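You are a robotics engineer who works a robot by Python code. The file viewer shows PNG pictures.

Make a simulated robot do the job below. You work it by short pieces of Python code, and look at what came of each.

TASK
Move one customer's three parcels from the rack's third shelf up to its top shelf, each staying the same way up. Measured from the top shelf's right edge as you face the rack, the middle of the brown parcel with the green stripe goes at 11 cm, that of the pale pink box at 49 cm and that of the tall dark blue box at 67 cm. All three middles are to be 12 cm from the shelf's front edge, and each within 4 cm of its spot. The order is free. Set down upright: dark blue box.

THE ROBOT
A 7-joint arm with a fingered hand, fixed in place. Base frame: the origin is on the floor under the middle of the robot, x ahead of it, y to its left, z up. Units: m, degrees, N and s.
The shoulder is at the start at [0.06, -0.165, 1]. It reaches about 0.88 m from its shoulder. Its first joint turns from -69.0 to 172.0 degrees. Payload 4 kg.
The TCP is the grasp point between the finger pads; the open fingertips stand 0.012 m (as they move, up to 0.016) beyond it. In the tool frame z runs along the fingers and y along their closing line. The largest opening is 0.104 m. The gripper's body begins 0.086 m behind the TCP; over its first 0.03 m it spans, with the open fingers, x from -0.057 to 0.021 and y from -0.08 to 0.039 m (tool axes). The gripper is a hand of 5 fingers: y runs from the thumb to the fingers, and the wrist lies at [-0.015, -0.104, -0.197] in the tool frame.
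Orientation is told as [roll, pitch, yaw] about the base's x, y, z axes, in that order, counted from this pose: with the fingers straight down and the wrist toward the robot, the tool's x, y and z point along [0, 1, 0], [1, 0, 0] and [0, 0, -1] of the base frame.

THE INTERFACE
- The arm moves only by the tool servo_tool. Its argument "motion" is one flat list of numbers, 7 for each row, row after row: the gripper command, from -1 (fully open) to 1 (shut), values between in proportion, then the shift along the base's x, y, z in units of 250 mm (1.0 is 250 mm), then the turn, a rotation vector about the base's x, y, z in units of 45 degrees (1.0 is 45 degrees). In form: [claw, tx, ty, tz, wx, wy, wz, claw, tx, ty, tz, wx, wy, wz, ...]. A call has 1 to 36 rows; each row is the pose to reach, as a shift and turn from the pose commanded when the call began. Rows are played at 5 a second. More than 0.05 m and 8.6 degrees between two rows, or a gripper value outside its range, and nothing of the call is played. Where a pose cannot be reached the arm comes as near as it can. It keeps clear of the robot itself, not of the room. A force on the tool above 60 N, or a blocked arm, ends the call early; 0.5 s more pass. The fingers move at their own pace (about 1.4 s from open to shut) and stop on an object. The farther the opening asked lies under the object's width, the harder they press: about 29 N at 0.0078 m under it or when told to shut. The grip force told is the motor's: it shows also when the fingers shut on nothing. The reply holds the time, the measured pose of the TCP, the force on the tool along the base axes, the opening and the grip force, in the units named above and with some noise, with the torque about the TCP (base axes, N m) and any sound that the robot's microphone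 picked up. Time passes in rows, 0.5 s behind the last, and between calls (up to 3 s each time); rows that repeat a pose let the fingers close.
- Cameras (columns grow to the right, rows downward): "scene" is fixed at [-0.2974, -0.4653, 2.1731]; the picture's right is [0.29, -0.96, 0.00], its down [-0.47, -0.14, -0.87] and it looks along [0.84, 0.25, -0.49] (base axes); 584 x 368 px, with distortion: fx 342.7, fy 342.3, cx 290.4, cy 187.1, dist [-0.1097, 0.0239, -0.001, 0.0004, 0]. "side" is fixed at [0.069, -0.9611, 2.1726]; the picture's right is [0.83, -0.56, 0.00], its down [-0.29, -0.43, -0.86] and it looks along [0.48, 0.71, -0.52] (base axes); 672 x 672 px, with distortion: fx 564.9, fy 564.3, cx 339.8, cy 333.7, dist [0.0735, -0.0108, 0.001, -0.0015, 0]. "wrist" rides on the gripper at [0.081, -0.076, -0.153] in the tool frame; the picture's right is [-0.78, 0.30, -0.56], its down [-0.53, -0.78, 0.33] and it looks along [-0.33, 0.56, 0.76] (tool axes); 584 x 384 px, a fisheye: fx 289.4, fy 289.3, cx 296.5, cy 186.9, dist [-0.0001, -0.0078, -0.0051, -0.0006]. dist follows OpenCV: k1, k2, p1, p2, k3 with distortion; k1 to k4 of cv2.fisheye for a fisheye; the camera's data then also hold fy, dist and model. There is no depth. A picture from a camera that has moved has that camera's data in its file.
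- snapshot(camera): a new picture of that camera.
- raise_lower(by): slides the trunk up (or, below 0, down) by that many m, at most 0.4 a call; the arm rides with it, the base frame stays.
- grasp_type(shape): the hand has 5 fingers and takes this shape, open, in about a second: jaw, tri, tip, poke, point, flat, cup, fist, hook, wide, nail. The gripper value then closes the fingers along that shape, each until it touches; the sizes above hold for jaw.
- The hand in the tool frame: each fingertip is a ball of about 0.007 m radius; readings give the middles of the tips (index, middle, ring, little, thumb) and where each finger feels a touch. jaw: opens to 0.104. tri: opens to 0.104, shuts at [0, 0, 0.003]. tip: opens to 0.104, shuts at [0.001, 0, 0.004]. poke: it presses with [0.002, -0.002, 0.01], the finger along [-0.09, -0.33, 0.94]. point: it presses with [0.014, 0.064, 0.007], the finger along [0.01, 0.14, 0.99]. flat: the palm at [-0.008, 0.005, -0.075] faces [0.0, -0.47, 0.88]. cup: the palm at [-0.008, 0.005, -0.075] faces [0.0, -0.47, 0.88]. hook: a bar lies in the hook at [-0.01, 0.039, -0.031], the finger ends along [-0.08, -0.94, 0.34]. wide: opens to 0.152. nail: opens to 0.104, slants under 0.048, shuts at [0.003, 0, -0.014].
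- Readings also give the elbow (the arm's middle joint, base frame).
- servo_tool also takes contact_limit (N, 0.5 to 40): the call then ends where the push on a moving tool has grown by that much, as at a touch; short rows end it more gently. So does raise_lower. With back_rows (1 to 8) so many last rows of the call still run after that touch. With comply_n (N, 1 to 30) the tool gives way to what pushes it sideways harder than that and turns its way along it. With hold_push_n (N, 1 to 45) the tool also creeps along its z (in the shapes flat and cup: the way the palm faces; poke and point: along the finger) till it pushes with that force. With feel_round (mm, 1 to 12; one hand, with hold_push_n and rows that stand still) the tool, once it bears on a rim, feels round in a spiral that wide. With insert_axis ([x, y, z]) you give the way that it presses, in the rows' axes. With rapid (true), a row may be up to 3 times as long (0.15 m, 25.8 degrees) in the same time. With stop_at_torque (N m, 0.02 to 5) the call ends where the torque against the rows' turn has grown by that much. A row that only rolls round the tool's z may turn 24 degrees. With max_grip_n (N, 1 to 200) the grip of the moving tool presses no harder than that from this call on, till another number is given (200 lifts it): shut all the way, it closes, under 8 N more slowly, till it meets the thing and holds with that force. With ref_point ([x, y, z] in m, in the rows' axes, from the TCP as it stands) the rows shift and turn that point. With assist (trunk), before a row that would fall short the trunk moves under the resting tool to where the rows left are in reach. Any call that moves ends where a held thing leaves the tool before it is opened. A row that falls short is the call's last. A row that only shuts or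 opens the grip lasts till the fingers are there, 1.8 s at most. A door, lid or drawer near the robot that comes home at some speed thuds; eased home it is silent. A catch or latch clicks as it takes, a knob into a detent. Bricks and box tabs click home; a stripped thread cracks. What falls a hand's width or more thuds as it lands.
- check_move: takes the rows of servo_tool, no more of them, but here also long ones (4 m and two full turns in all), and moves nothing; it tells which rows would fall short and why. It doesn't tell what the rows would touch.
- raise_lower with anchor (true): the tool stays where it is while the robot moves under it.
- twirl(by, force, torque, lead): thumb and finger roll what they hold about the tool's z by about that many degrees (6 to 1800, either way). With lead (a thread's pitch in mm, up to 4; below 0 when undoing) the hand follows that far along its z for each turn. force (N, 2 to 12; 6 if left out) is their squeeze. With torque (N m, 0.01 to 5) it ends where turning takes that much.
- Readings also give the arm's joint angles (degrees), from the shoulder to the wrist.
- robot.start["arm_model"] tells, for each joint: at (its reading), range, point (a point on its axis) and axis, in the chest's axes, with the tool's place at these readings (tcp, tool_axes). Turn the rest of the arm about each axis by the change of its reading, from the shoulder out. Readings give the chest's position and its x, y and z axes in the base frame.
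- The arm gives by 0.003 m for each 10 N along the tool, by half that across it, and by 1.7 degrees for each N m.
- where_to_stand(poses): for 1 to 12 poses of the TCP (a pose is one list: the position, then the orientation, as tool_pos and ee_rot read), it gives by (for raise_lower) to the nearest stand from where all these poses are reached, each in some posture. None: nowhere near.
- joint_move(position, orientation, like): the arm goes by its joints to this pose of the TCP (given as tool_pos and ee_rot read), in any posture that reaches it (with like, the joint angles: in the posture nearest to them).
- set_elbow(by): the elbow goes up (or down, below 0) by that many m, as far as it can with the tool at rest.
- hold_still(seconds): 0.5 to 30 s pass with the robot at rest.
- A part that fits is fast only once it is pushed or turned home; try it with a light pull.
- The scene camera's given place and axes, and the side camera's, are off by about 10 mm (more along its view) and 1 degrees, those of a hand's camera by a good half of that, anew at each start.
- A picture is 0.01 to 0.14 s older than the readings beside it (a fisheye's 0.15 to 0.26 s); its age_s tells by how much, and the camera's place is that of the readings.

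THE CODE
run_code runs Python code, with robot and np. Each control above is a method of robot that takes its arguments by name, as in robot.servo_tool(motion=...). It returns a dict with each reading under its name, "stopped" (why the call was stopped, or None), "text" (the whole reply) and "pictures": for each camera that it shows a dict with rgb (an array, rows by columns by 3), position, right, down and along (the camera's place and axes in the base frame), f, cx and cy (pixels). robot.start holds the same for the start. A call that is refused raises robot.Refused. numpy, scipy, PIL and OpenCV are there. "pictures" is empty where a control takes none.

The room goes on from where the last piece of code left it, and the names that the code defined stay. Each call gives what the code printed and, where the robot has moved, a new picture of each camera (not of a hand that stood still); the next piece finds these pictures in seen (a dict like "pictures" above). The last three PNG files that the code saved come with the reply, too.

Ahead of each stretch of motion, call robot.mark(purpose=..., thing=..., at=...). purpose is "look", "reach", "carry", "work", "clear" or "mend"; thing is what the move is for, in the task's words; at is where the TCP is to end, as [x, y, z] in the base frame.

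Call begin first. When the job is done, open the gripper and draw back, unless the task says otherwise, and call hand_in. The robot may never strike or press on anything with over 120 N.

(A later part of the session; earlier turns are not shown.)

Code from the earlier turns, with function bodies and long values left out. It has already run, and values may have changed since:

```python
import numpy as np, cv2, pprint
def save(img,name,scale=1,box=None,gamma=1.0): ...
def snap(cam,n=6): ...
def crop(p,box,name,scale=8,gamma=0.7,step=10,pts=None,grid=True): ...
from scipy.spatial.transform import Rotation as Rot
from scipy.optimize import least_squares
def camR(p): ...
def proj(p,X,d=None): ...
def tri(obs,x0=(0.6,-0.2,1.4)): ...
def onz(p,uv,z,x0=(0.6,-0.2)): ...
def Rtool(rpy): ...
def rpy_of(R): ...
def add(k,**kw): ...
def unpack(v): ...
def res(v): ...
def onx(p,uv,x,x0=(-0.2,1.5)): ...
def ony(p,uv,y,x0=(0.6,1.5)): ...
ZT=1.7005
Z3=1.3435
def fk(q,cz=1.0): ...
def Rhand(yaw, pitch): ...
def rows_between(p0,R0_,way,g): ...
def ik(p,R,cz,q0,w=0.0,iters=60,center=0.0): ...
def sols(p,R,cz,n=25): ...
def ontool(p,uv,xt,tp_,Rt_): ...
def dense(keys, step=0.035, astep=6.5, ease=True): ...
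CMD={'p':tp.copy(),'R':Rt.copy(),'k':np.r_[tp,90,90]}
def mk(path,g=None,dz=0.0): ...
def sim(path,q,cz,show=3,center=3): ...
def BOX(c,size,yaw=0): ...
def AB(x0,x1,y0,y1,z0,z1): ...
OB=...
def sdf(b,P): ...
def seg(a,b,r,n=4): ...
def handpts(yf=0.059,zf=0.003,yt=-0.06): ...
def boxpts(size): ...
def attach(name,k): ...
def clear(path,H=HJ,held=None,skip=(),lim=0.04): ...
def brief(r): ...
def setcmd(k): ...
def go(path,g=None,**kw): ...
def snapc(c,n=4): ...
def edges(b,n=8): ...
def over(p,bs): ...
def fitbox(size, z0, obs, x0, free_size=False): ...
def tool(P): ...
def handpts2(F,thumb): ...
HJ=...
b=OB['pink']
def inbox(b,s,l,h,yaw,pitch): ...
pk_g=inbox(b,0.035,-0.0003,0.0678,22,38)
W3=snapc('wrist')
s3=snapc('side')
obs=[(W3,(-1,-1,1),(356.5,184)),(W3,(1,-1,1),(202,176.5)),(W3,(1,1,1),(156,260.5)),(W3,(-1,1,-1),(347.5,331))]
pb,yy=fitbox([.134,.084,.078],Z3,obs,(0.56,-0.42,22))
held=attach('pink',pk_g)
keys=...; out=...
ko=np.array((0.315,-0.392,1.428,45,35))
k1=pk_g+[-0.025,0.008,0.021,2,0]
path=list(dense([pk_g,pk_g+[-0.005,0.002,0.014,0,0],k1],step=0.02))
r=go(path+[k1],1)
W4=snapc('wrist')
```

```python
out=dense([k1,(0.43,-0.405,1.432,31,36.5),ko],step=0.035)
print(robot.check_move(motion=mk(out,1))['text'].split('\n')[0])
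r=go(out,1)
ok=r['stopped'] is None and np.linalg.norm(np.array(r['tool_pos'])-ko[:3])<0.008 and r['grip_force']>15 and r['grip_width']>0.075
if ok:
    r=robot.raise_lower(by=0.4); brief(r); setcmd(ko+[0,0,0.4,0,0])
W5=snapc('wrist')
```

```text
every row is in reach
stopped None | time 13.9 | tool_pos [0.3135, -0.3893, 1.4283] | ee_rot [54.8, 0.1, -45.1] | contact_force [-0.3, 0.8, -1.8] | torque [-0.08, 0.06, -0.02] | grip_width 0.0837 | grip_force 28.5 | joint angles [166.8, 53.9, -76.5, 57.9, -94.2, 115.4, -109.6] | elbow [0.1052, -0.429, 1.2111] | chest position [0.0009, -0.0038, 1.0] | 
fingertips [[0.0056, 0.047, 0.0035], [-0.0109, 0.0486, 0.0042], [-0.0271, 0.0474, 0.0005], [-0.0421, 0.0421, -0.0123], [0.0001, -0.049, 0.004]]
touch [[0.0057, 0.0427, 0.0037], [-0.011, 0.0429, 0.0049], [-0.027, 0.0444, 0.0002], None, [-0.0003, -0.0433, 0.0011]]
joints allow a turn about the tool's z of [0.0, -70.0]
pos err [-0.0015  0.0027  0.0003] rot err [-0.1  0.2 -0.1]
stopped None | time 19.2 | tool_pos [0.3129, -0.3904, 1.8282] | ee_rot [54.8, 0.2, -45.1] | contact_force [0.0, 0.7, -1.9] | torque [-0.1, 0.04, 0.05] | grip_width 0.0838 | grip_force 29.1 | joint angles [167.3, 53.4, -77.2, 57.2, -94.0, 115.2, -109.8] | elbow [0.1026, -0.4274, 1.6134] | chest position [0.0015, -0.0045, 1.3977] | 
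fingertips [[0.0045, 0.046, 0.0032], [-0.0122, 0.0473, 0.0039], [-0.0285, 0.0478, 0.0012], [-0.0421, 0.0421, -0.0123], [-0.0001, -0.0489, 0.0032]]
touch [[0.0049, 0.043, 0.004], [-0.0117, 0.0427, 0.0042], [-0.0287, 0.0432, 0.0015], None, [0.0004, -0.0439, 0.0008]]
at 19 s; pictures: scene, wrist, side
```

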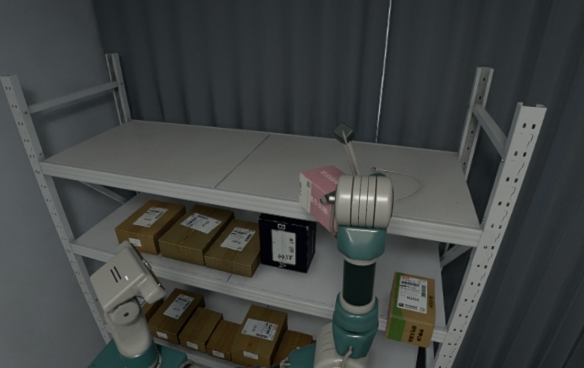

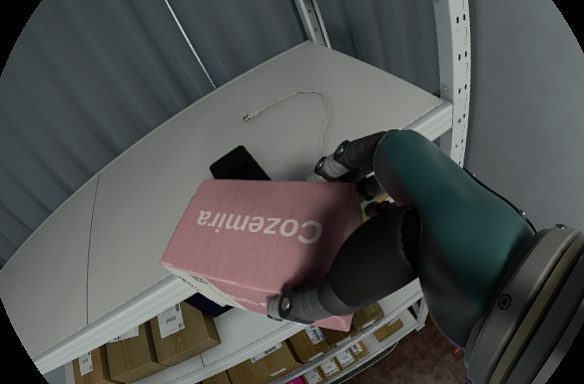

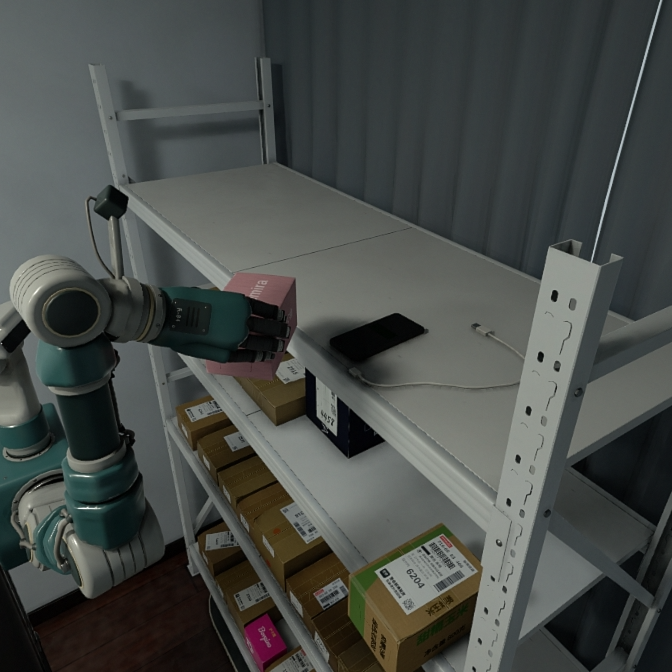

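```python
def fit6(size,obs,b0,w=None):
    def f(v):
        R=Rot.from_rotvec(v[3:]).as_matrix()@b0[2]; c=b0[0]+v[:3]
        return np.r_[np.concatenate([proj(p,c+R@(np.array(size)/2*np.array(s)))[0]-uv for p,s,uv in obs]),v[:3]/0.02,v[3:]/0.3]
    r=least_squares(f,np.zeros(6),loss='soft_l1'); v=r.x; b=(b0[0]+v[:3],np.array(size)/2,Rot.from_rotvec(v[3:]).as_matrix()@b0[2])
    print('c',b[0],'rpy',Rot.from_matrix(b[2]).as_euler('xyz',degrees=True).round(1),'res',r.fun[:-6].round(1)); return b
def carry(b,pa,Ra,pb_,Rb): return (pb_+Rb@Ra.T@(b[0]-pa),b[1],Rb@Ra.T@b[2])
p3=np.array([0.537,-0.4287,1.4107]); R3=Rtool([52.1,-0.2,-68.0])
p5=np.array(r['tool_pos']); R5=Rtool(r['ee_rot'])
b5=carry(OB['pink'],p3,R3,p5,R5)
s5=snapc('side'); c5=snapc('scene')
crop(W5,(130,110,430,345),'a.png',5,pts=over(W5,[b5])); crop(s5,(190,255,320,395),'b.png',8,pts=over(s5,[b5])); crop(c5,(285,150,365,245),'c.png',10,pts=over(c5,[b5]))
```

```text
at 19 s; pictures: a.png, b.png, c.png
```

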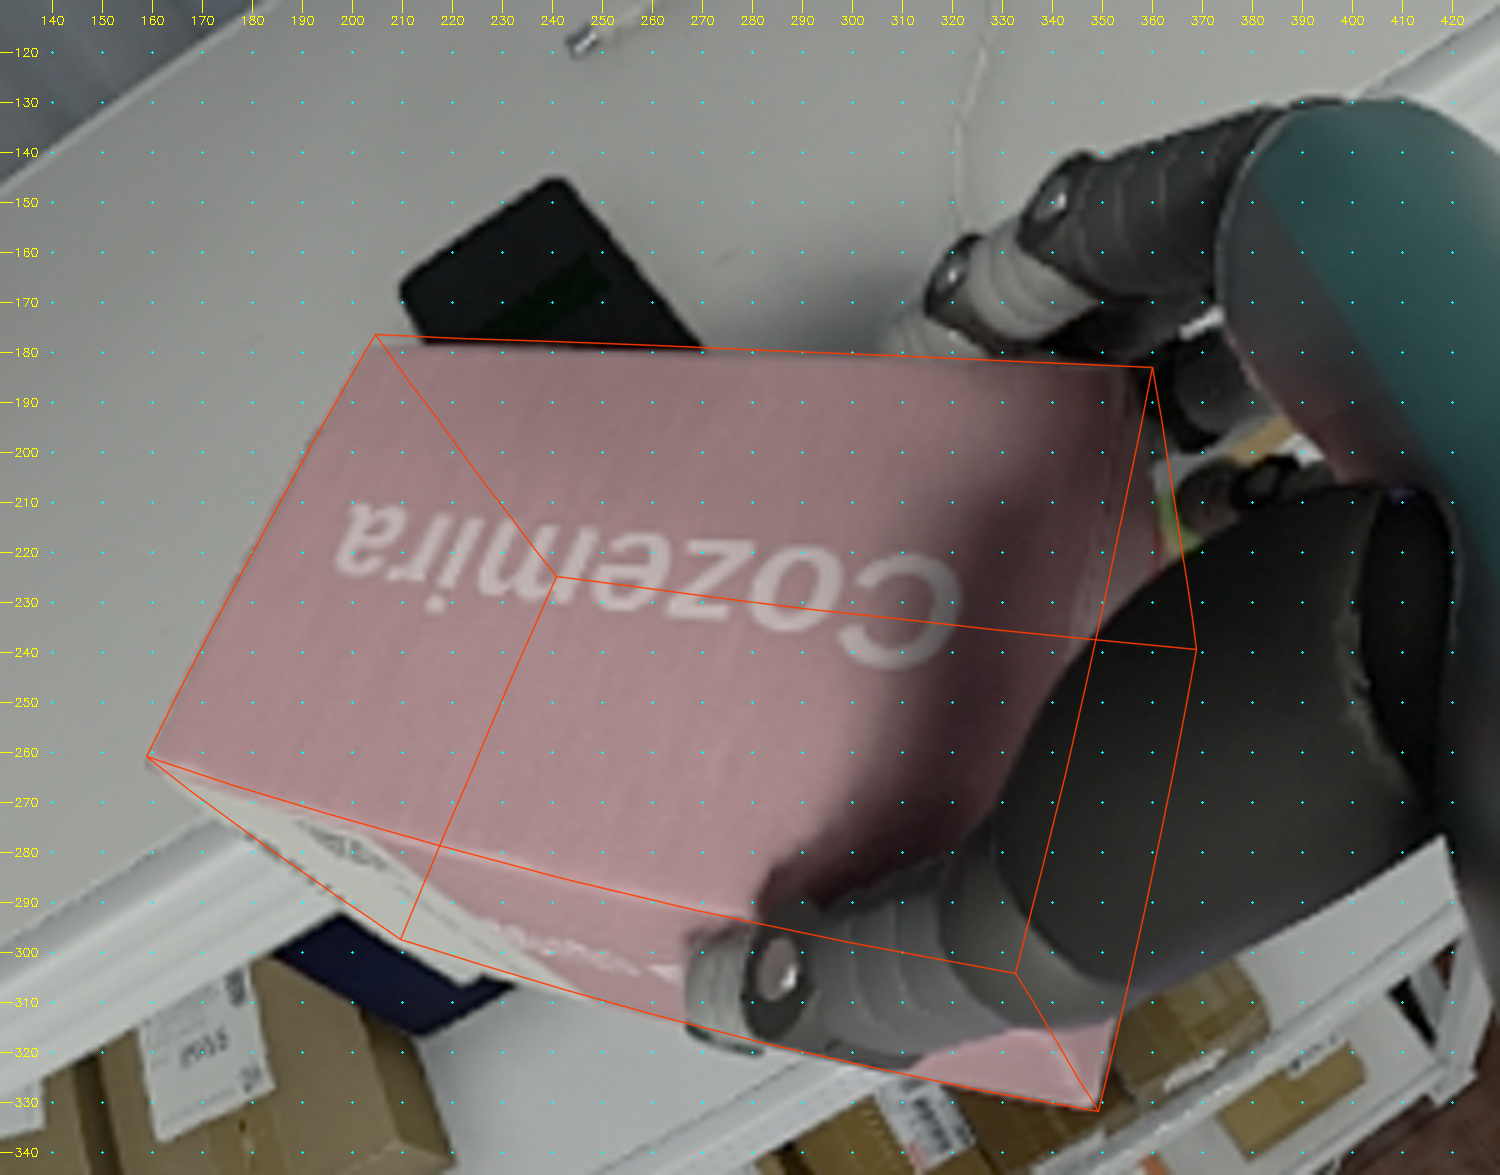

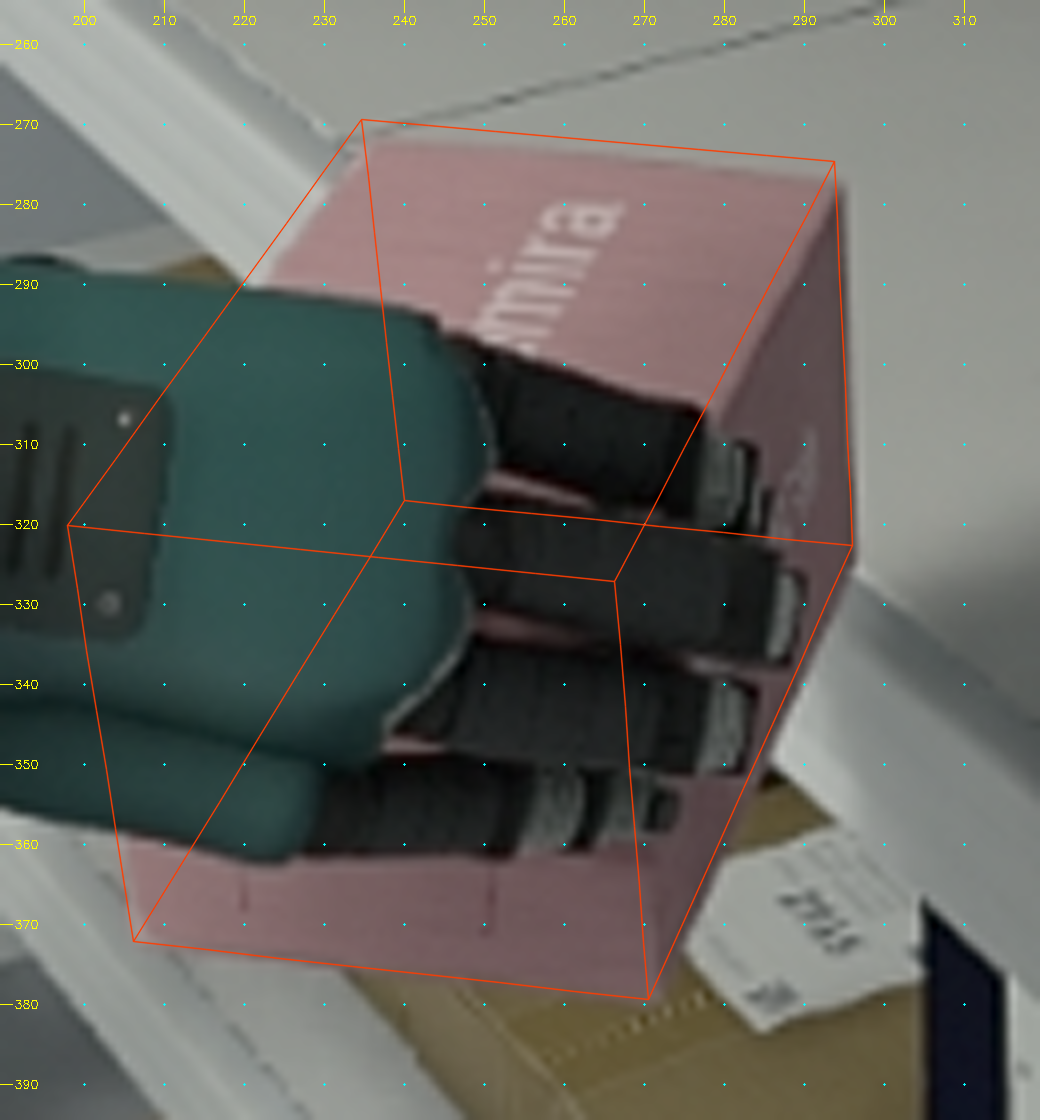

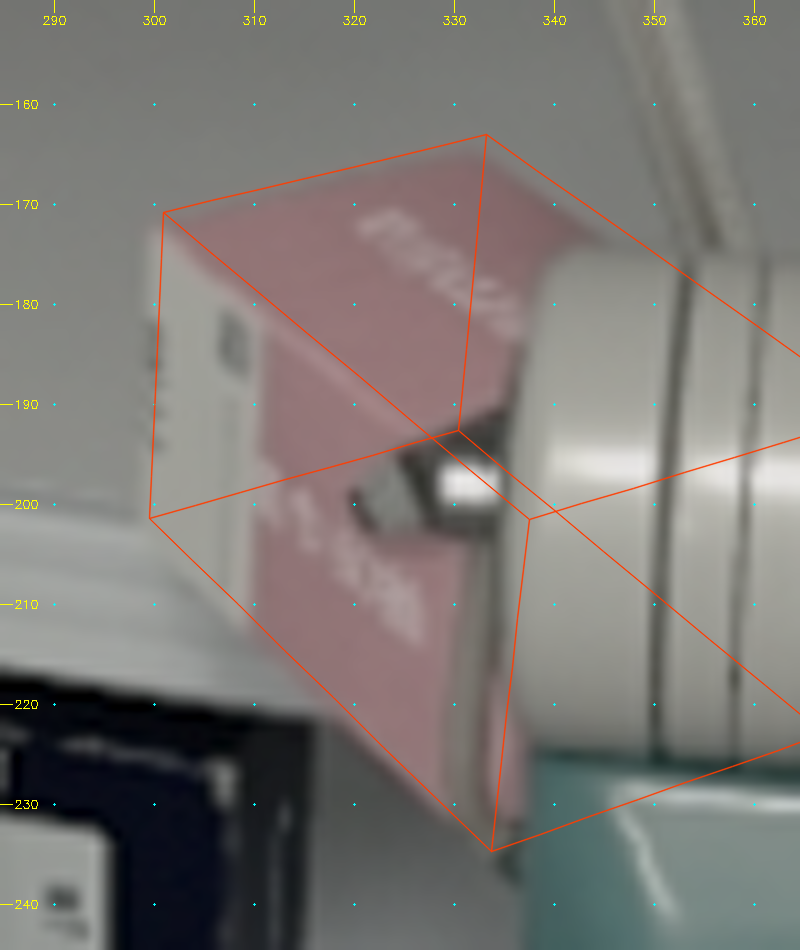

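```python
obs=[(W5,(1,-1,1),(203.3,178.5)),(W5,(1,1,1),(158.5,262.5)),(W5,(-1,1,-1),(349.5,331.5)),(W5,(-1,-1,1),(357,182.5)),
(s5,(1,1,1),(234.7,272)),(s5,(1,-1,1),(295.3,277.3)),(s5,(-1,1,-1),(206.3,372.3)),(s5,(-1,-1,-1),(270.3,380.3)),(s5,(1,-1,-1),(296.3,325.5)),
(c5,(1,1,1),(299.5,172.3)),(c5,(1,-1,1),(332.7,164.5)),(c5,(1,1,-1),(299,202.5))]
b5=fit6([.134,.084,.078],obs,b5)
CMD['p']=CMD['p']+np.array([-0.0018,0.002,0.0002]); CMD['k'][:3]=CMD['p']
rel_c=R5.T@(b5[0]-p5); rel_R=R5.T@b5[2]
def placepose(rel_c,rel_R,target,yaw):
    f=lambda pt:(Rhand(yaw,pt[0])@rel_R)[:2,2]
    pt=least_squares(f,[30]).x[0]; R=Rhand(yaw,pt); print('box rpy',Rot.from_matrix(R@rel_R).as_euler('xyz',degrees=True).round(1))
    return np.r_[np.array(target)-R@rel_c,yaw,pt]
held=boxpts(b5[1]*2)@rel_R.T+rel_c
del OB['pink']
for yaw in (0,8,15):
    pk_p=placepose(rel_c,rel_R,(0.570,-0.209,ZT+0.039),yaw); print(pk_p)
    keys=[CMD['k'],(0.43,-0.29,1.818,25,35.5),pk_p+[-0.015,-0.008,0.028,1,0],pk_p+[0,0,0.008,0,0]]
    path=dense(keys); clear(dense(keys,step=0.008),HJ,held=held)
    print(len(path),robot.check_move(motion=mk(list(path)+[pk_p,pk_p+[-0.06,0,0.04,0,0]],1))['text'].split('\n')[0])
    sim(list(path),np.array(r['joint angles']),1.398,5)
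```

```text
c [ 0.3389 -0.361   1.7998] rpy [ 0.6 -1.1 46.1] res [ 1.5  0.9  1.5 -0.  -0.1  0.2 -0.3  0.1  0.8 -0.9 -0.9 -0.8 -0.  -0.   0.5 -0.7 -0.3 -0.6  0.8 -0.4 -0.3 -0.3  0.3  0.3]
box rpy [ 0.4 -0.   1.2]
[ 0.5314 -0.2114  1.7687  0.     36.3248]
{('held', 'phone'): (0.036, 25), ('held', 'topbeam'): (0.032, 36), ('held', 'top'): (0.008, 38)}
12 every row is in reach
0 [ 0.321 -0.383  1.828 43.954 35.017] [ 165.   54.  -76.   59.  -95.  115. -109.] el [ 0.11 -0.43  1.61] wr [ 0.13 -0.43  1.93] 
5 [ 0.433 -0.288  1.818 24.33  35.52 ] [ 156.   44.  -81.   72. -106.  110.  -81.] el [ 0.16 -0.39  1.64] wr [ 0.24 -0.26  1.92] 
10 [ 0.526 -0.214  1.786  0.244 36.325] [ 153.   26.  -99.   65. -110.  111.  -57.] el [ 0.2  -0.29  1.68] wr [ 0.36 -0.11  1.89] 
11 [ 0.531 -0.211  1.777 -0.    36.325] [ 153.   26. -101.   67. -109.  111.  -55.] el [ 0.2  -0.3   1.68] wr [ 0.36 -0.11  1.88] 
box rpy [ 0.4 -0.   9.2]
[ 0.5321 -0.2167  1.7687  8.     36.3248]
{('held', 'phone'): (0.035, 25), ('held', 'topbeam'): (0.027, 36), ('held', 'top'): (0.008, 38)}
11 every row is in reach
0 [ 0.321 -0.382  1.828 43.64  35.012] [ 165.   54.  -76.   59.  -95.  115. -108.] el [ 0.11 -0.43  1.61] wr [ 0.13 -0.42  1.93] 
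5 [ 0.436 -0.285  1.817 23.867 35.543] [ 156.   44.  -82.   71. -106.  110.  -81.] el [ 0.16 -0.39  1.64] wr [ 0.24 -0.26  1.92] 
10 [ 0.532 -0.217  1.777  8.    36.325] [ 152.   31.  -96.   70. -109.  107.  -60.] el [ 0.2  -0.32  1.66] wr [ 0.35 -0.14  1.88] 
box rpy [ 0.4 -0.  16.2]
[ 0.5333 -0.2213  1.7687 15.     36.3248]
{('held', 'phone'): (0.033, 28), ('held', 'topbeam'): (0.025, 37), ('held', 'top'): (0.008, 38), ('hand', 'phone'): (0.04, 38)}
11 every row is in reach
0 [ 0.321 -0.382  1.828 43.28  35.011] [ 165.   54.  -76.   59.  -96.  115. -108.] el [ 0.11 -0.43  1.61] wr [ 0.13 -0.42  1.93] 
5 [ 0.436 -0.286  1.817 24.308 35.538] [ 156.   44.  -82.   71. -106.  110.  -81.] el [ 0.16 -0.39  1.64] wr [ 0.24 -0.26  1.92] 
10 [ 0.533 -0.221  1.777 15.    36.325] [ 150.   34.  -92.   71. -108.  104.  -65.] el [ 0.2  -0.34  1.65] wr [ 0.34 -0.16  1.88]
at 19 s; pictures: scene, wrist, side
```

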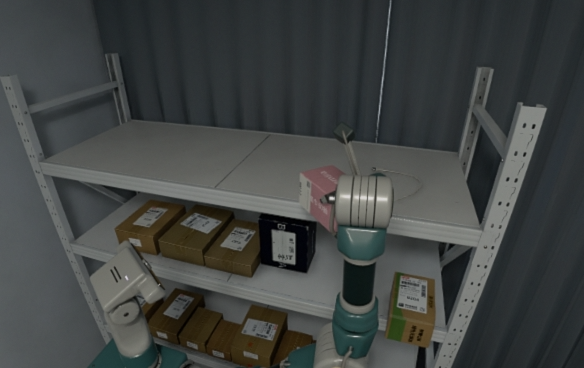

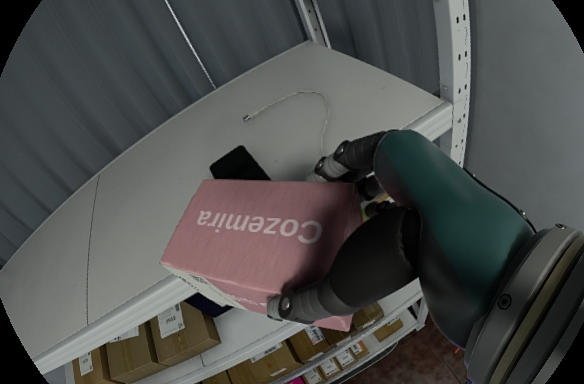

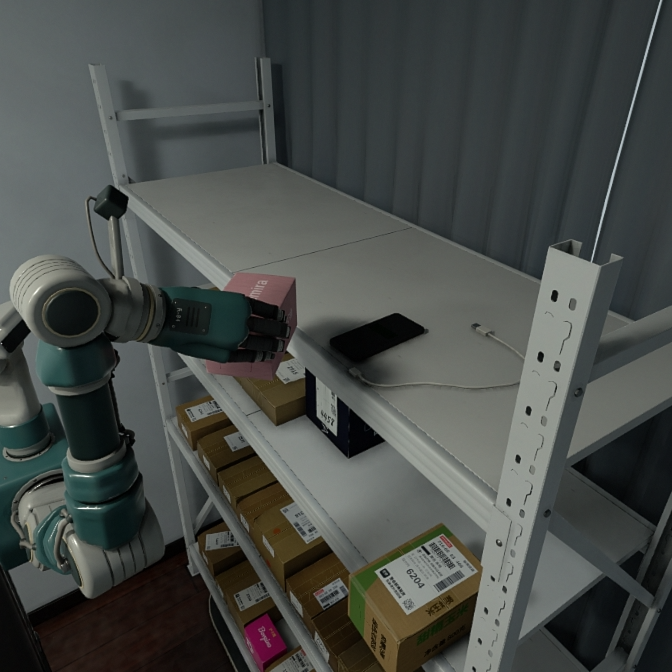

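```python
pk_p=placepose(rel_c,rel_R,(0.570,-0.209,ZT+0.039),2)
robot.mark(purpose='carry',thing='pale pink box',at=[float(x) for x in pk_p[:3]])
keys=[CMD['k'],(0.43,-0.29,1.818,25,35.5),pk_p+[-0.015,-0.008,0.03,1,0],pk_p+[0,0,0.010,0,0]]
r=go(dense(keys),1)
def descend(k,dz0,dz1,g=1,step=0.003,lim=3.0):
    zs=np.arange(dz0-step,dz1-1e-6,-step)
    r=go([k+[0,0,z,0,0] for z in zs],g,contact_limit=lim)
    if r['stopped']:
        kk=CMD['k'].copy(); kk[2]=r['tool_pos'][2]; setcmd(kk)
    return r
if r['stopped'] is None: r=descend(pk_p,0.010,-0.008)
print(r['text'])
s6=snapc('side'); c6=snapc('scene')
b6=(np.array(r['tool_pos'])+Rtool(r['ee_rot'])@rel_c,b5[1],Rtool(r['ee_rot'])@rel_R); print(b6[0])
crop(s6,(240,210,400,350),'b.png',7,pts=over(s6,[b6]))
```

```text
box rpy [ 0.4 -0.   3.2]
stopped None | time 22.0 | tool_pos [0.531, -0.2121, 1.7779] | ee_rot [53.7, 0.0, -88.3] | contact_force [1.0, -1.5, -2.3] | torque [-0.01, 0.08, -0.06] | grip_width 0.0827 | grip_force 28.9 | joint angles [149.9, 26.7, -92.4, 67.1, -114.7, 113.8, -57.7] | elbow [0.217, -0.2991, 1.6658] | chest position [0.0027, -0.003, 1.3973] | 
fingertips [[0.0054, 0.0458, 0.0038], [-0.0108, 0.0468, 0.0036], [-0.0285, 0.0478, 0.0012], [-0.0421, 0.0421, -0.0123], [-0.0001, -0.0489, 0.0032]]
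touch [[0.0053, 0.0432, 0.0041], [-0.0108, 0.0434, 0.0039], [-0.0283, 0.0444, 0.0014], None, [0.0, -0.0438, 0.0011]]
joints allow a turn about the tool's z of [40.0, -110.0]
pos err [-0.0005  0.0006 -0.0008] rot err [ 0.  -0.  -0.3]
stopped stopped in row 4: the force on the tool changed by as much as was asked; the commanded pose now lies on the row's line, as far along as the tool got | time 23.4 | tool_pos [0.5323, -0.2135, 1.7736] | ee_rot [53.7, -0.1, -88.2] | contact_force [-0.1, 0.0, -0.1] | torque [-0.09, 0.08, -0.01] | grip_width 0.0824 | grip_force 28.8 | joint angles [149.6, 27.4, -92.4, 68.4, -114.6, 113.8, -57.0] | elbow [0.2174, -0.304, 1.6645] | chest position [0.0025, -0.003, 1.3972] | 
fingertips [[0.0052, 0.046, 0.0042], [-0.0108, 0.0468, 0.0036], [-0.0285, 0.0478, 0.0012], [-0.0421, 0.0421, -0.0123], [-0.0001, -0.0489, 0.0032]]
touch [[0.0053, 0.0407, 0.0043], [-0.0115, 0.0427, 0.0045], [-0.0276, 0.0426, 0.001], None, [0.0011, -0.0443, 0.0006]]
joints allow a turn about the tool's z of [50.0, -110.0]
stopped in row 4 the force on the tool changed by as much as was asked; the commanded pose now lies on the row's line, as far along as the tool got
pos err [ 0.0008 -0.0008  0.0129] rot err [-0.1 -0.  -0.2]
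time: 23.4
tool_pos: [0.5323, -0.2135, 1.7736]
ee_rot: [53.7, -0.1, -88.2]
contact_force: [-0.1, 0.0, -0.1]
torque: [-0.09, 0.08, -0.01]
grip_width: 0.0824
grip_force: 28.8
shape: jaw
fingertips: [[0.0052, 0.046, 0.0042], [-0.0108, 0.0468, 0.0036], [-0.0285, 0.0478, 0.0012], [-0.0421, 0.0421, -0.0123], [-0.0001, -0.0489, 0.0032]]
touch: [[0.0053, 0.0407, 0.0043], [-0.0115, 0.0427, 0.0045], [-0.0276, 0.0426, 0.001], -, [0.0011, -0.0443, 0.0006]]
joint angles: [149.6, 27.4, -92.4, 68.4, -114.6, 113.8, -57.0]
elbow: [0.2174, -0.304, 1.6645]
joints allow a turn about the tool's z of: [50.0, -110.0]
trunk travel left (down, up): [-0.893, 0.017]
chest position: [0.0025, -0.003, 1.3972]
chest axes: [[1.0, 0.0, -0.002], [0.0, 1.0, 0.0023], [0.002, -0.0023, 1.0]]
stopped in row 4: the force on the tool changed by as much as was asked; the commanded pose now lies on the row's line, as far along as the tool got
[ 0.5709 -0.21    1.7444]
at 23 s; pictures: scene, wrist, side, b.png
```

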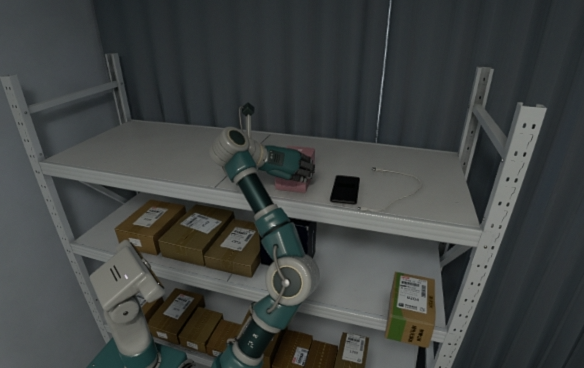

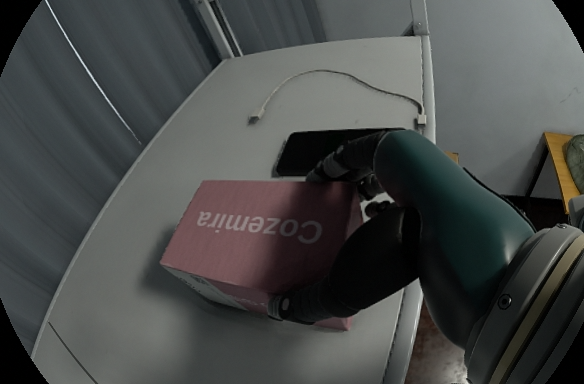

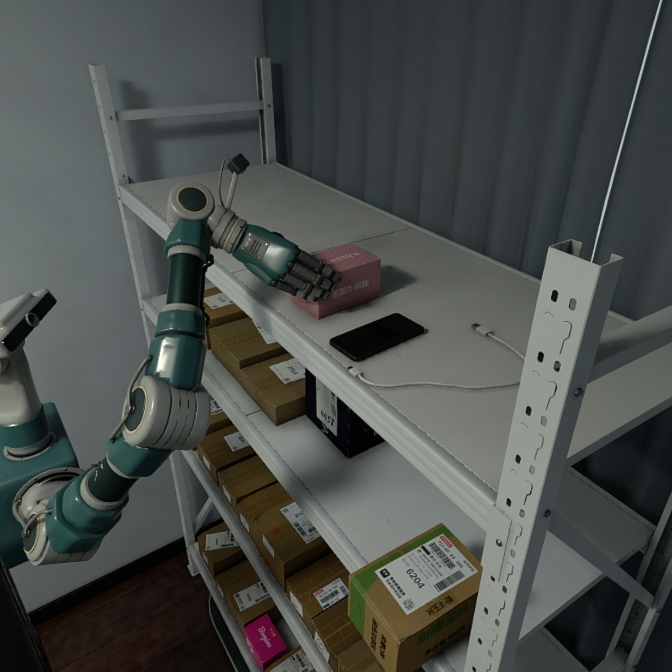

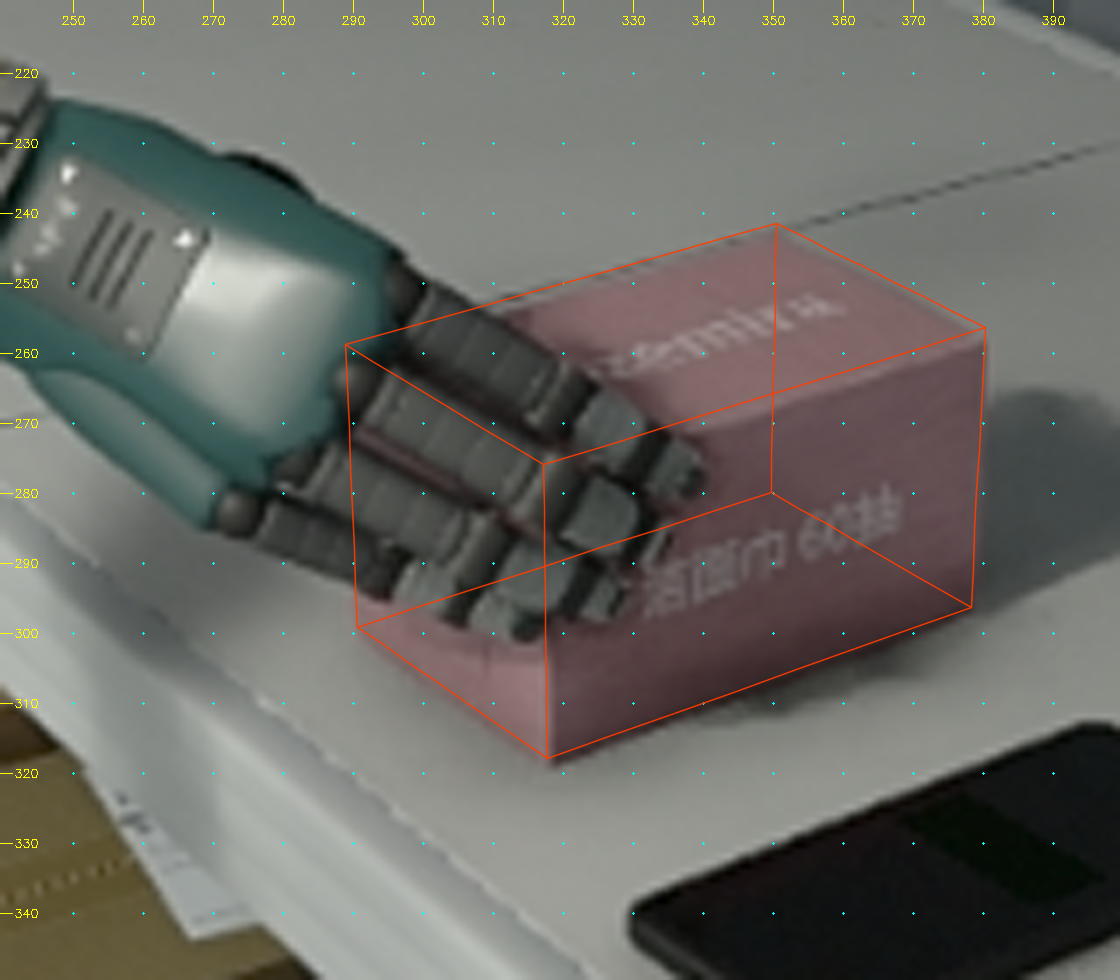

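```python
robot.mark(purpose='clear',thing='pale pink box',at=[0.40,-0.25,1.83])
try:
    r=robot.grasp_type(shape='wide'); brief(r)
except robot.Refused as e:
    print('refused',e)
s7=snapc('side'); c7=snapc('scene'); W7=snapc('wrist')
tp7=np.array(r['tool_pos']); R7=Rtool(r['ee_rot']); tips7=tp7+np.array(r['fingertips'])@R7.T
crop(s7,(240,205,400,345),'a.png',8,pts=list(proj(s7,tips7)),gamma=0.55); crop(W7,(230,90,450,384),'b.png',4,pts=list(proj(W7,tips7)),gamma=0.55); crop(c7,(235,125,335,210),'c.png',11,pts=list(proj(c7,tips7)),gamma=0.55)
```

```text
stopped None | time 24.3 | tool_pos [0.5318, -0.2136, 1.7741] | ee_rot [53.8, 0.1, -88.2] | contact_force [0.0, -0.6, -0.1] | torque [-0.01, 0.02, 0.03] | grip_width 0.1462 | grip_force 0.1 | joint angles [149.6, 27.5, -92.4, 68.5, -114.6, 113.7, -56.9] | elbow [0.2174, -0.304, 1.6645] | chest position [0.0024, -0.0031, 1.3973] | 
fingertips [[0.0057, 0.0811, -0.0133], [-0.0104, 0.0799, -0.0103], [-0.0277, 0.0805, -0.0147], [-0.0455, 0.0759, -0.0366], [0.0, -0.0817, -0.012]]
at 24 s; pictures: scene, wrist, side, a.png, b.png, c.png
```

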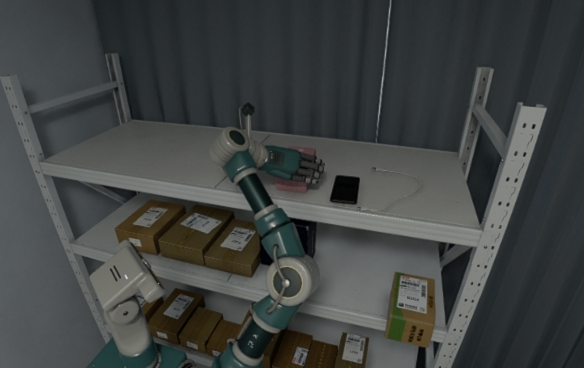

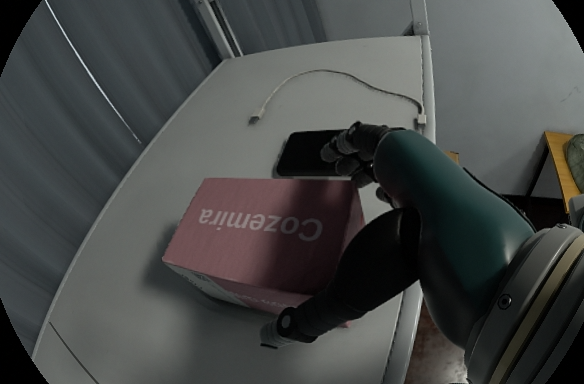

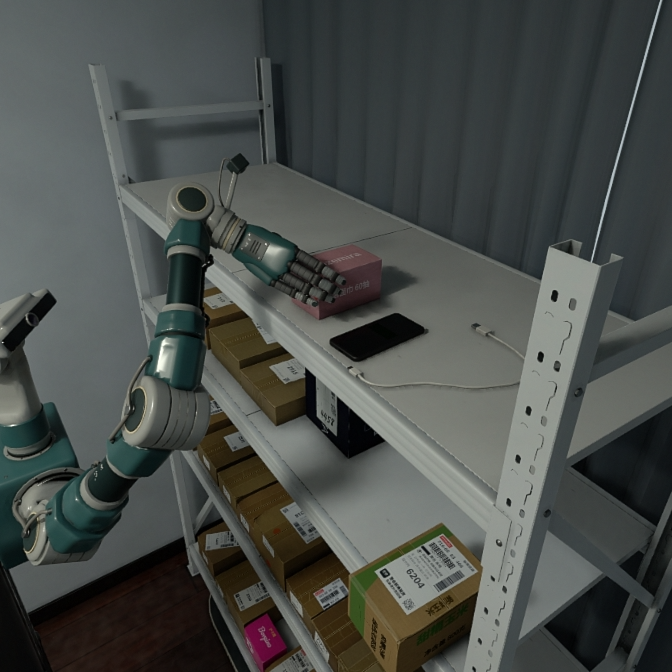

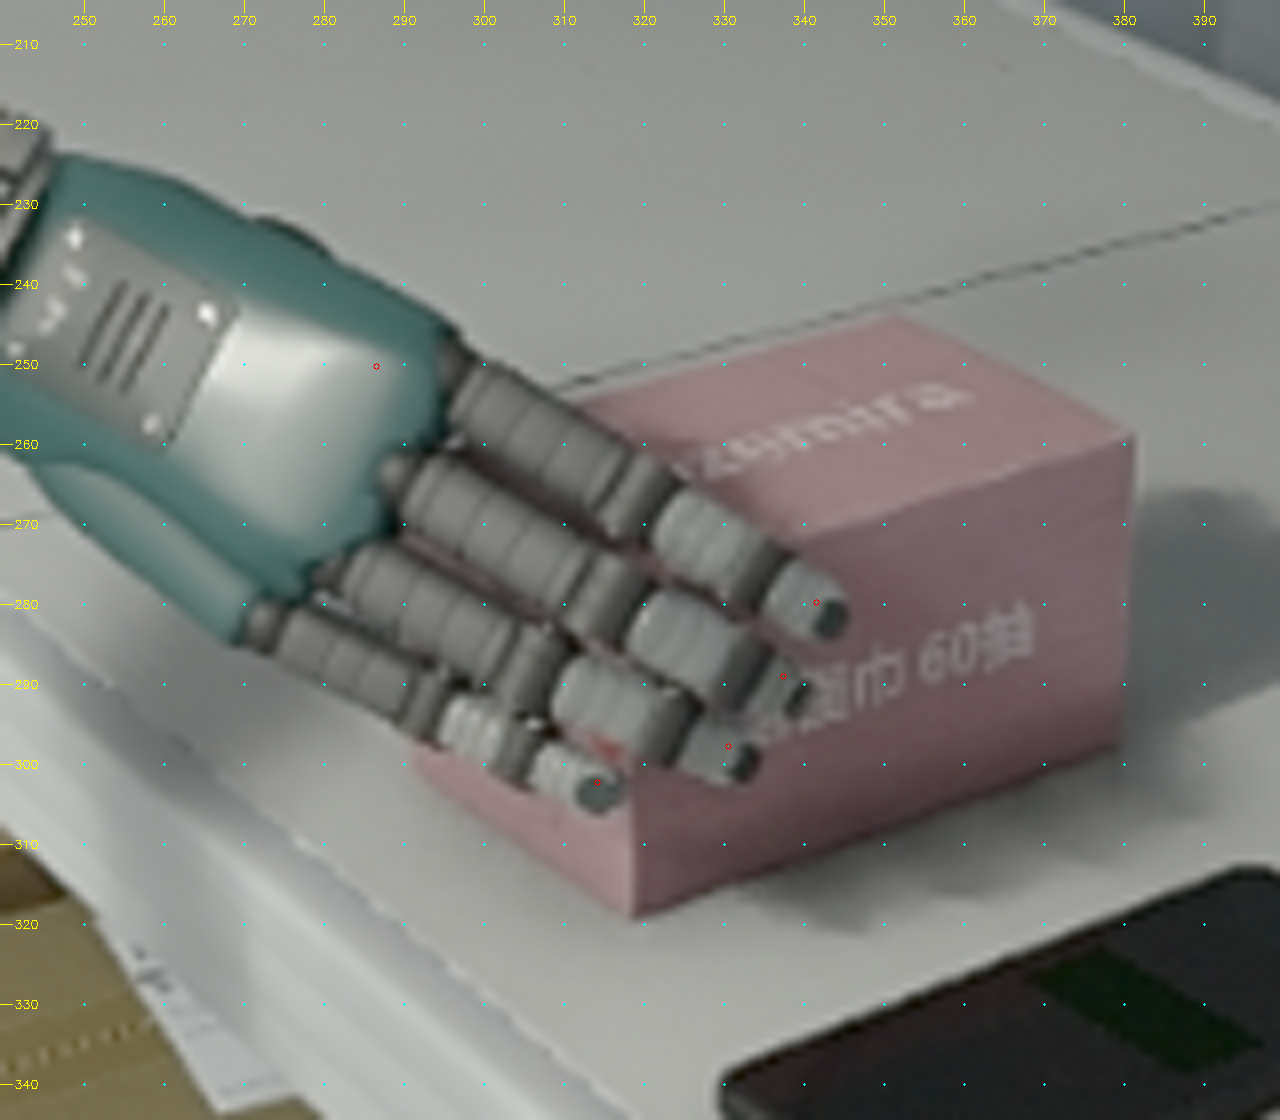

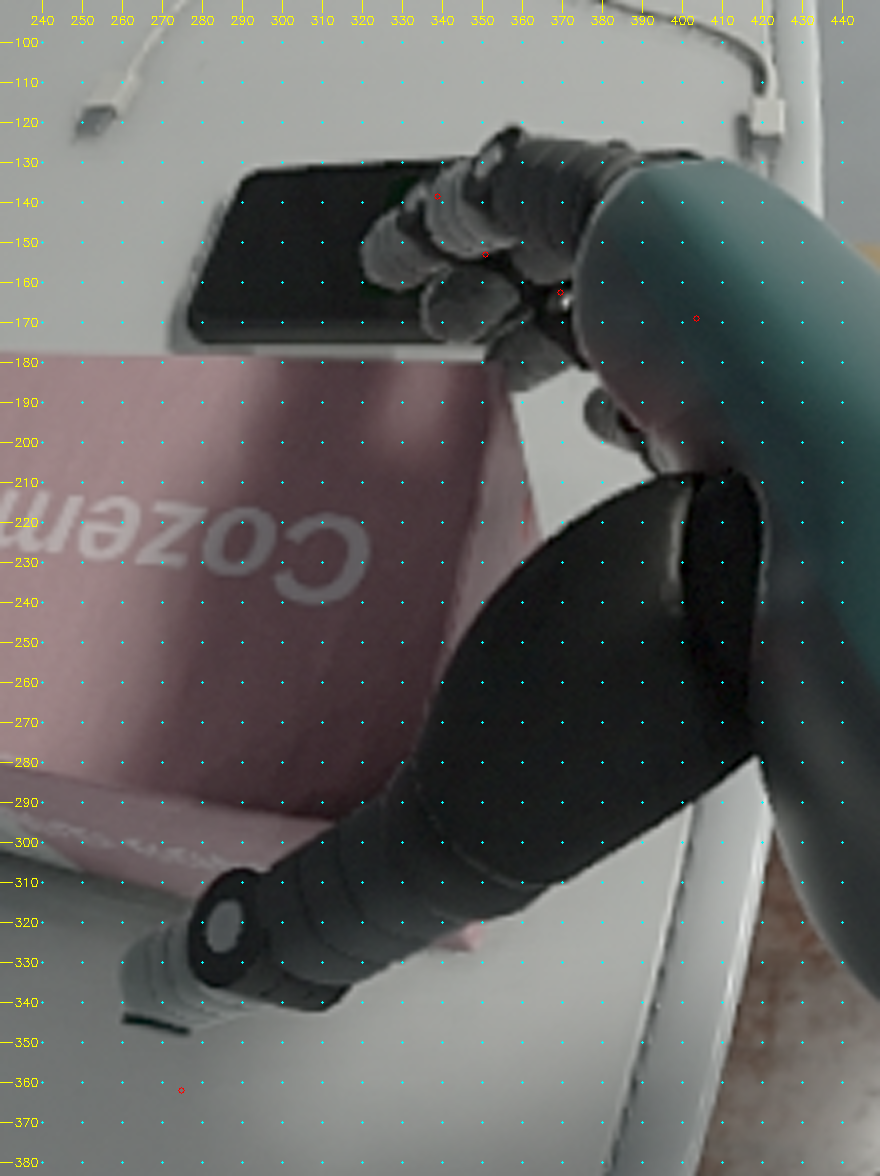

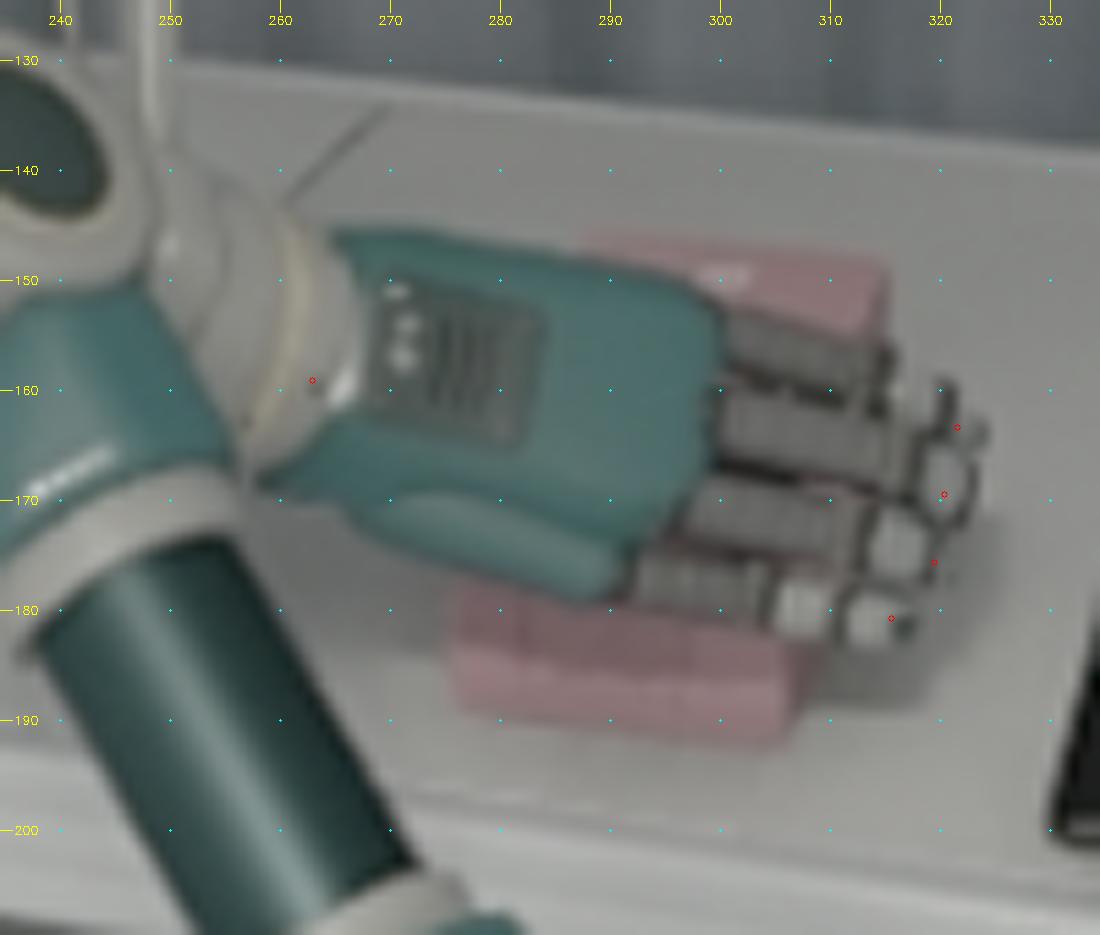

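```python
for nm,uv,xt in [('PIP',(352,129),0.017),('DIP',(333,139),0.015),('tip',(328,153.5),0.006),('mid tip',(344,167),-0.011),('thumbIP',(285.5,321),0.011),('thumb tip',(269,335),0.0)]:
    print(nm,ontool(W7,uv,xt,tp7,R7))
tp1,R1=tp7,R7
for nm,a,b in [('iPIP',(318.5,266.5),(314.5,158.5)),('iDIP',(334.5,275.5),(320,161.5)),('mPIP',(315.5,279.5),(316,166.5)),('mDIP',(332,288),(322,168.5)),('rPIP',(305.5,288),(312,173)),('rDIP',(323.5,295.5),(318.5,175)),('lPIP',(293.5,292.5),(303.5,178.5)),('lDIP',(304,298),(310,180.5))]:
    P,e=tri([(s7,a),(c7,b)]); print(nm,tool(P),e.round(1))
obs=[(s7,(1,1,1),(351,243.5)),(s7,(1,-1,1),(381.5,258.5)),(s7,(1,-1,-1),(379.5,297.5)),(s7,(-1,-1,-1),(318.8,319.5)),(c7,(-1,-1,-1),(306,192.5)),(c7,(-1,1,-1),(275.7,189)),(c7,(1,-1,1),(315.3,148.3)),(W7,(1,-1,1),(204,177.5))]
OB['pink'],_=fitbox([.134,.084,.078],ZT+0.002,obs,(0.57,-0.21,3))
print(tri([(s7,(381.5,258.5)),(c7,(315.3,148.3))]),tri([(s7,(318.8,319.5)),(c7,(306,192.5))]))
```

```text
PIP [ 0.017  0.059 -0.046]
DIP [ 0.015  0.067 -0.022]
tip [ 0.006  0.07  -0.004]
mid tip [-0.011  0.068 -0.005]
thumbIP [ 0.011 -0.06  -0.027]
thumb tip [ 0.    -0.067  0.004]
iPIP [ 0.007  0.069 -0.058] [ 0. -0.  0.  0.]
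iDIP [ 0.007  0.079 -0.029] [ 0.  -0.1  0.   0.1]
mPIP [-0.012  0.075 -0.056] [ 0. -0.  0.  0.]
mDIP [-0.012  0.087 -0.028] [ 0.  -0.3  0.1  0.4]
rPIP [-0.031  0.068 -0.06 ] [ 0.  -0.2  0.   0.3]
rDIP [-0.029  0.08  -0.03 ] [ 0.  -0.   0.   0.1]
lPIP [-0.048  0.049 -0.061] [ 0.  -0.1  0.   0.2]
lDIP [-0.048  0.064 -0.048] [-0.   0.2 -0.1 -0.3]
[ 0.5723 -0.2123  3.1382] [ 0.7 -0.2  0.1 -0.5  0.2  0.4  0.6  0.2 -0.4  0.1  0.3  0.1 -0.1 -0.4  1.1  1.7]
(array([ 0.6411, -0.2509,  1.7797]), array([-0.0037,  0.0263, -0.0065, -0.0452])) (array([ 0.5055, -0.2596,  1.7042]), array([-0.004 ,  0.0222, -0.0064, -0.0359]))
at 24 s; pictures: none, as the robot has not moved
```

```python
ZT=1.7025
crop(W7,(230,20,450,150),'a.png',7,gamma=0.8)
HW=handpts2([(0.007,[(.023,-.077),(.069,-.058),(.079,-.029),(.083,-.013)]),(-0.012,[(.031,-.079),(.075,-.056),(.087,-.028),(.082,-.010)]),(-0.029,[(.028,-.08),(.068,-.06),(.080,-.030),(.083,-.015)]),(-0.047,[(.018,-.085),(.049,-.061),(.064,-.048),(.078,-.037)])],[(-.035,-.09),(-.058,-.055),(-.072,-.033),(-.084,-.012)])
setcmd(np.r_[r['tool_pos'],CMD['k'][3:]])
bb=OB['brown']
br_g=inbox(bb,0.035,0,0.075,-2,33); br_pre=inbox(bb,-0.012,0,0.095,-2,33); print(br_g,br_pre)
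keys=[CMD['k'],(0.465,-0.22,1.815,5,33),(0.385,-0.32,1.80,15,30),(0.335,-0.47,1.66,10,30),(0.335,-0.57,1.50,0,33),br_pre]
path=dense(keys,step=0.045); print(len(path)); clear(dense(keys,step=0.01),HW)
q=sim(path,np.array(r['joint angles']),1.397,2)
held=attach('brown',br_g)
keys2=[br_g,br_g+[-0.01,0,0.018,0,0],(0.30,-0.575,1.445,-2,33),(0.265,-0.565,1.53,-4,33),(0.27,-0.54,1.72,-12,33),(0.31,-0.535,1.805,-18,33),(0.44,-0.56,1.812,-22,33),(0.515,-0.587,1.79,-22,33)]
p2=dense(keys2,step=0.045); print(len(p2)); clear(dense(keys2,step=0.01),HW,held=held,skip=['brown'])
q=sim(p2,q,1.397,2)
print(robot.check_move(motion=mk(list(path[::2])+[br_pre,br_g]+list(p2),-1))['text'])
```

```text
[ 0.4205 -0.5861  1.4185 -2.     33.    ] [ 0.3736 -0.5845  1.4385 -2.     33.    ]
18
{('hand', 'pink'): (0.024, 0), ('hand', 'brown'): (0.026, 71)}
0 [ 0.52  -0.214  1.784  2.327 35.71 ] [ 152.   28.  -95.   68. -112.  112.  -58.] el [ 0.21 -0.31  1.67] wr [ 0.35 -0.12  1.89] 
2 [ 0.457 -0.223  1.815  5.647 32.663] [ 160.   32.  -95.   73. -108.  113.  -59.] el [ 0.16 -0.33  1.68] wr [ 0.27 -0.14  1.91] 
4 [ 0.402 -0.287  1.807 13.367 30.369] [ 163.   47.  -90.   83. -106.  112.  -67.] el [ 0.13 -0.4   1.63] wr [ 0.21 -0.23  1.89] 
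6 [ 0.367 -0.359  1.78  14.547 30.   ] [ 163.   59.  -84.   89. -108.  114.  -75.] el [ 0.11 -0.44  1.58] wr [ 0.17 -0.3   1.87] 
8 [ 0.344 -0.419  1.722 12.546 30.   ] [ 162.   72.  -83.   98. -110.  115.  -78.] el [ 0.1  -0.48  1.52] wr [ 0.15 -0.36  1.81] 
10 [ 0.335 -0.473  1.656  9.829 30.006] [ 151.   85.  -74.  107. -114.  113.  -82.] el [ 0.08 -0.5   1.44] wr [ 0.14 -0.4   1.74] 
12 [ 0.335 -0.525  1.587  5.4   31.359] [ 138.   97.  -68.  112. -117.  105.  -84.] el [ 0.04 -0.5   1.38] wr [ 0.15 -0.44  1.68] 
14 [ 0.335 -0.566  1.512  0.542 32.952] [ 125.  110.  -69.  117. -119.   92.  -82.] el [-0.03 -0.49  1.35] wr [ 0.16 -0.46  1.61] 
16 [ 0.364 -0.583  1.45  -1.708 33.   ] [ 116.  115.  -76.  119. -125.   79.  -73.] el [-0.06 -0.48  1.35] wr [ 0.19 -0.47  1.54] 
17 [ 0.374 -0.584  1.438 -2.    33.   ] [ 112.  116.  -77.  119. -126.   76.  -71.] el [-0.06 -0.48  1.35] wr [ 0.2  -0.47  1.53] 
19
{('held', 'shelf3'): (0.003, 0), ('held', 'topbeam'): (0.008, 49), ('held', 'top'): (0.008, 49), ('hand', 'post'): (0.031, 75)}
0 [ 0.415 -0.586  1.432 -2.    33.   ] [ 109.  110.  -79.  116. -129.   73.  -66.] el [-0.03 -0.49  1.37] wr [ 0.24 -0.48  1.53] 
2 [ 0.344 -0.581  1.441 -2.    33.   ] [ 108.  121.  -71.  122. -122.   74.  -72.] el [-0.09 -0.47  1.36] wr [ 0.17 -0.47  1.54] 
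4 [ 0.277 -0.57   1.477 -2.66  33.   ] [ 106.  127.  -59.  124. -112.   80.  -78.] el [-0.13 -0.45  1.35] wr [ 0.11 -0.46  1.57] 
6 [ 0.265 -0.561  1.561 -4.974 33.   ] [  94.  119.  -36.  117. -108.   93.  -78.] el [-0.09 -0.47  1.4 ] wr [ 0.1  -0.44  1.66] 
8 [ 0.267 -0.548  1.646 -8.321 33.   ] [  65.  116.   -4.  106. -106.  100.  -76.] el [-0.07 -0.47  1.48] wr [ 0.11 -0.42  1.74] 
10 [  0.271  -0.539   1.731 -12.619  33.   ] [ 42. 129.  11.  91. -98.  95. -75.] el [-0.07 -0.42  1.57] wr [ 0.12 -0.4   1.83] 
12 [  0.309  -0.535   1.805 -17.959  33.   ] [ 22. 140.  19.  71. -95.  93. -75.] el [-0.02 -0.38  1.65] wr [ 0.18 -0.38  1.9 ] 
14 [  0.394  -0.549   1.811 -21.378  33.   ] [  6. 143.  24.  59. -97.  89. -73.] el [ 0.05 -0.36  1.67] wr [ 0.27 -0.39  1.91] 
16 [  0.476  -0.571   1.806 -22.     33.   ] [-12. 146.  30.  41. -97.  83. -76.] el [ 0.14 -0.35  1.68] wr [ 0.35 -0.41  1.9 ] 
18 [  0.515  -0.587   1.79  -22.     33.   ] [-20. 147.  34.  32. -98.  80. -78.] el [ 0.18 -0.34  1.66] wr [ 0.39 -0.43  1.88] 
every row is in reach
fingertips at the last pose, as now bent (base frame): [[0.477, -0.658, 1.801], [0.471, -0.655, 1.785], [0.458, -0.65, 1.773], [0.435, -0.636, 1.77], [0.536, -0.506, 1.795]]
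at 24 s; pictures: scene, wrist, side, a.png
```

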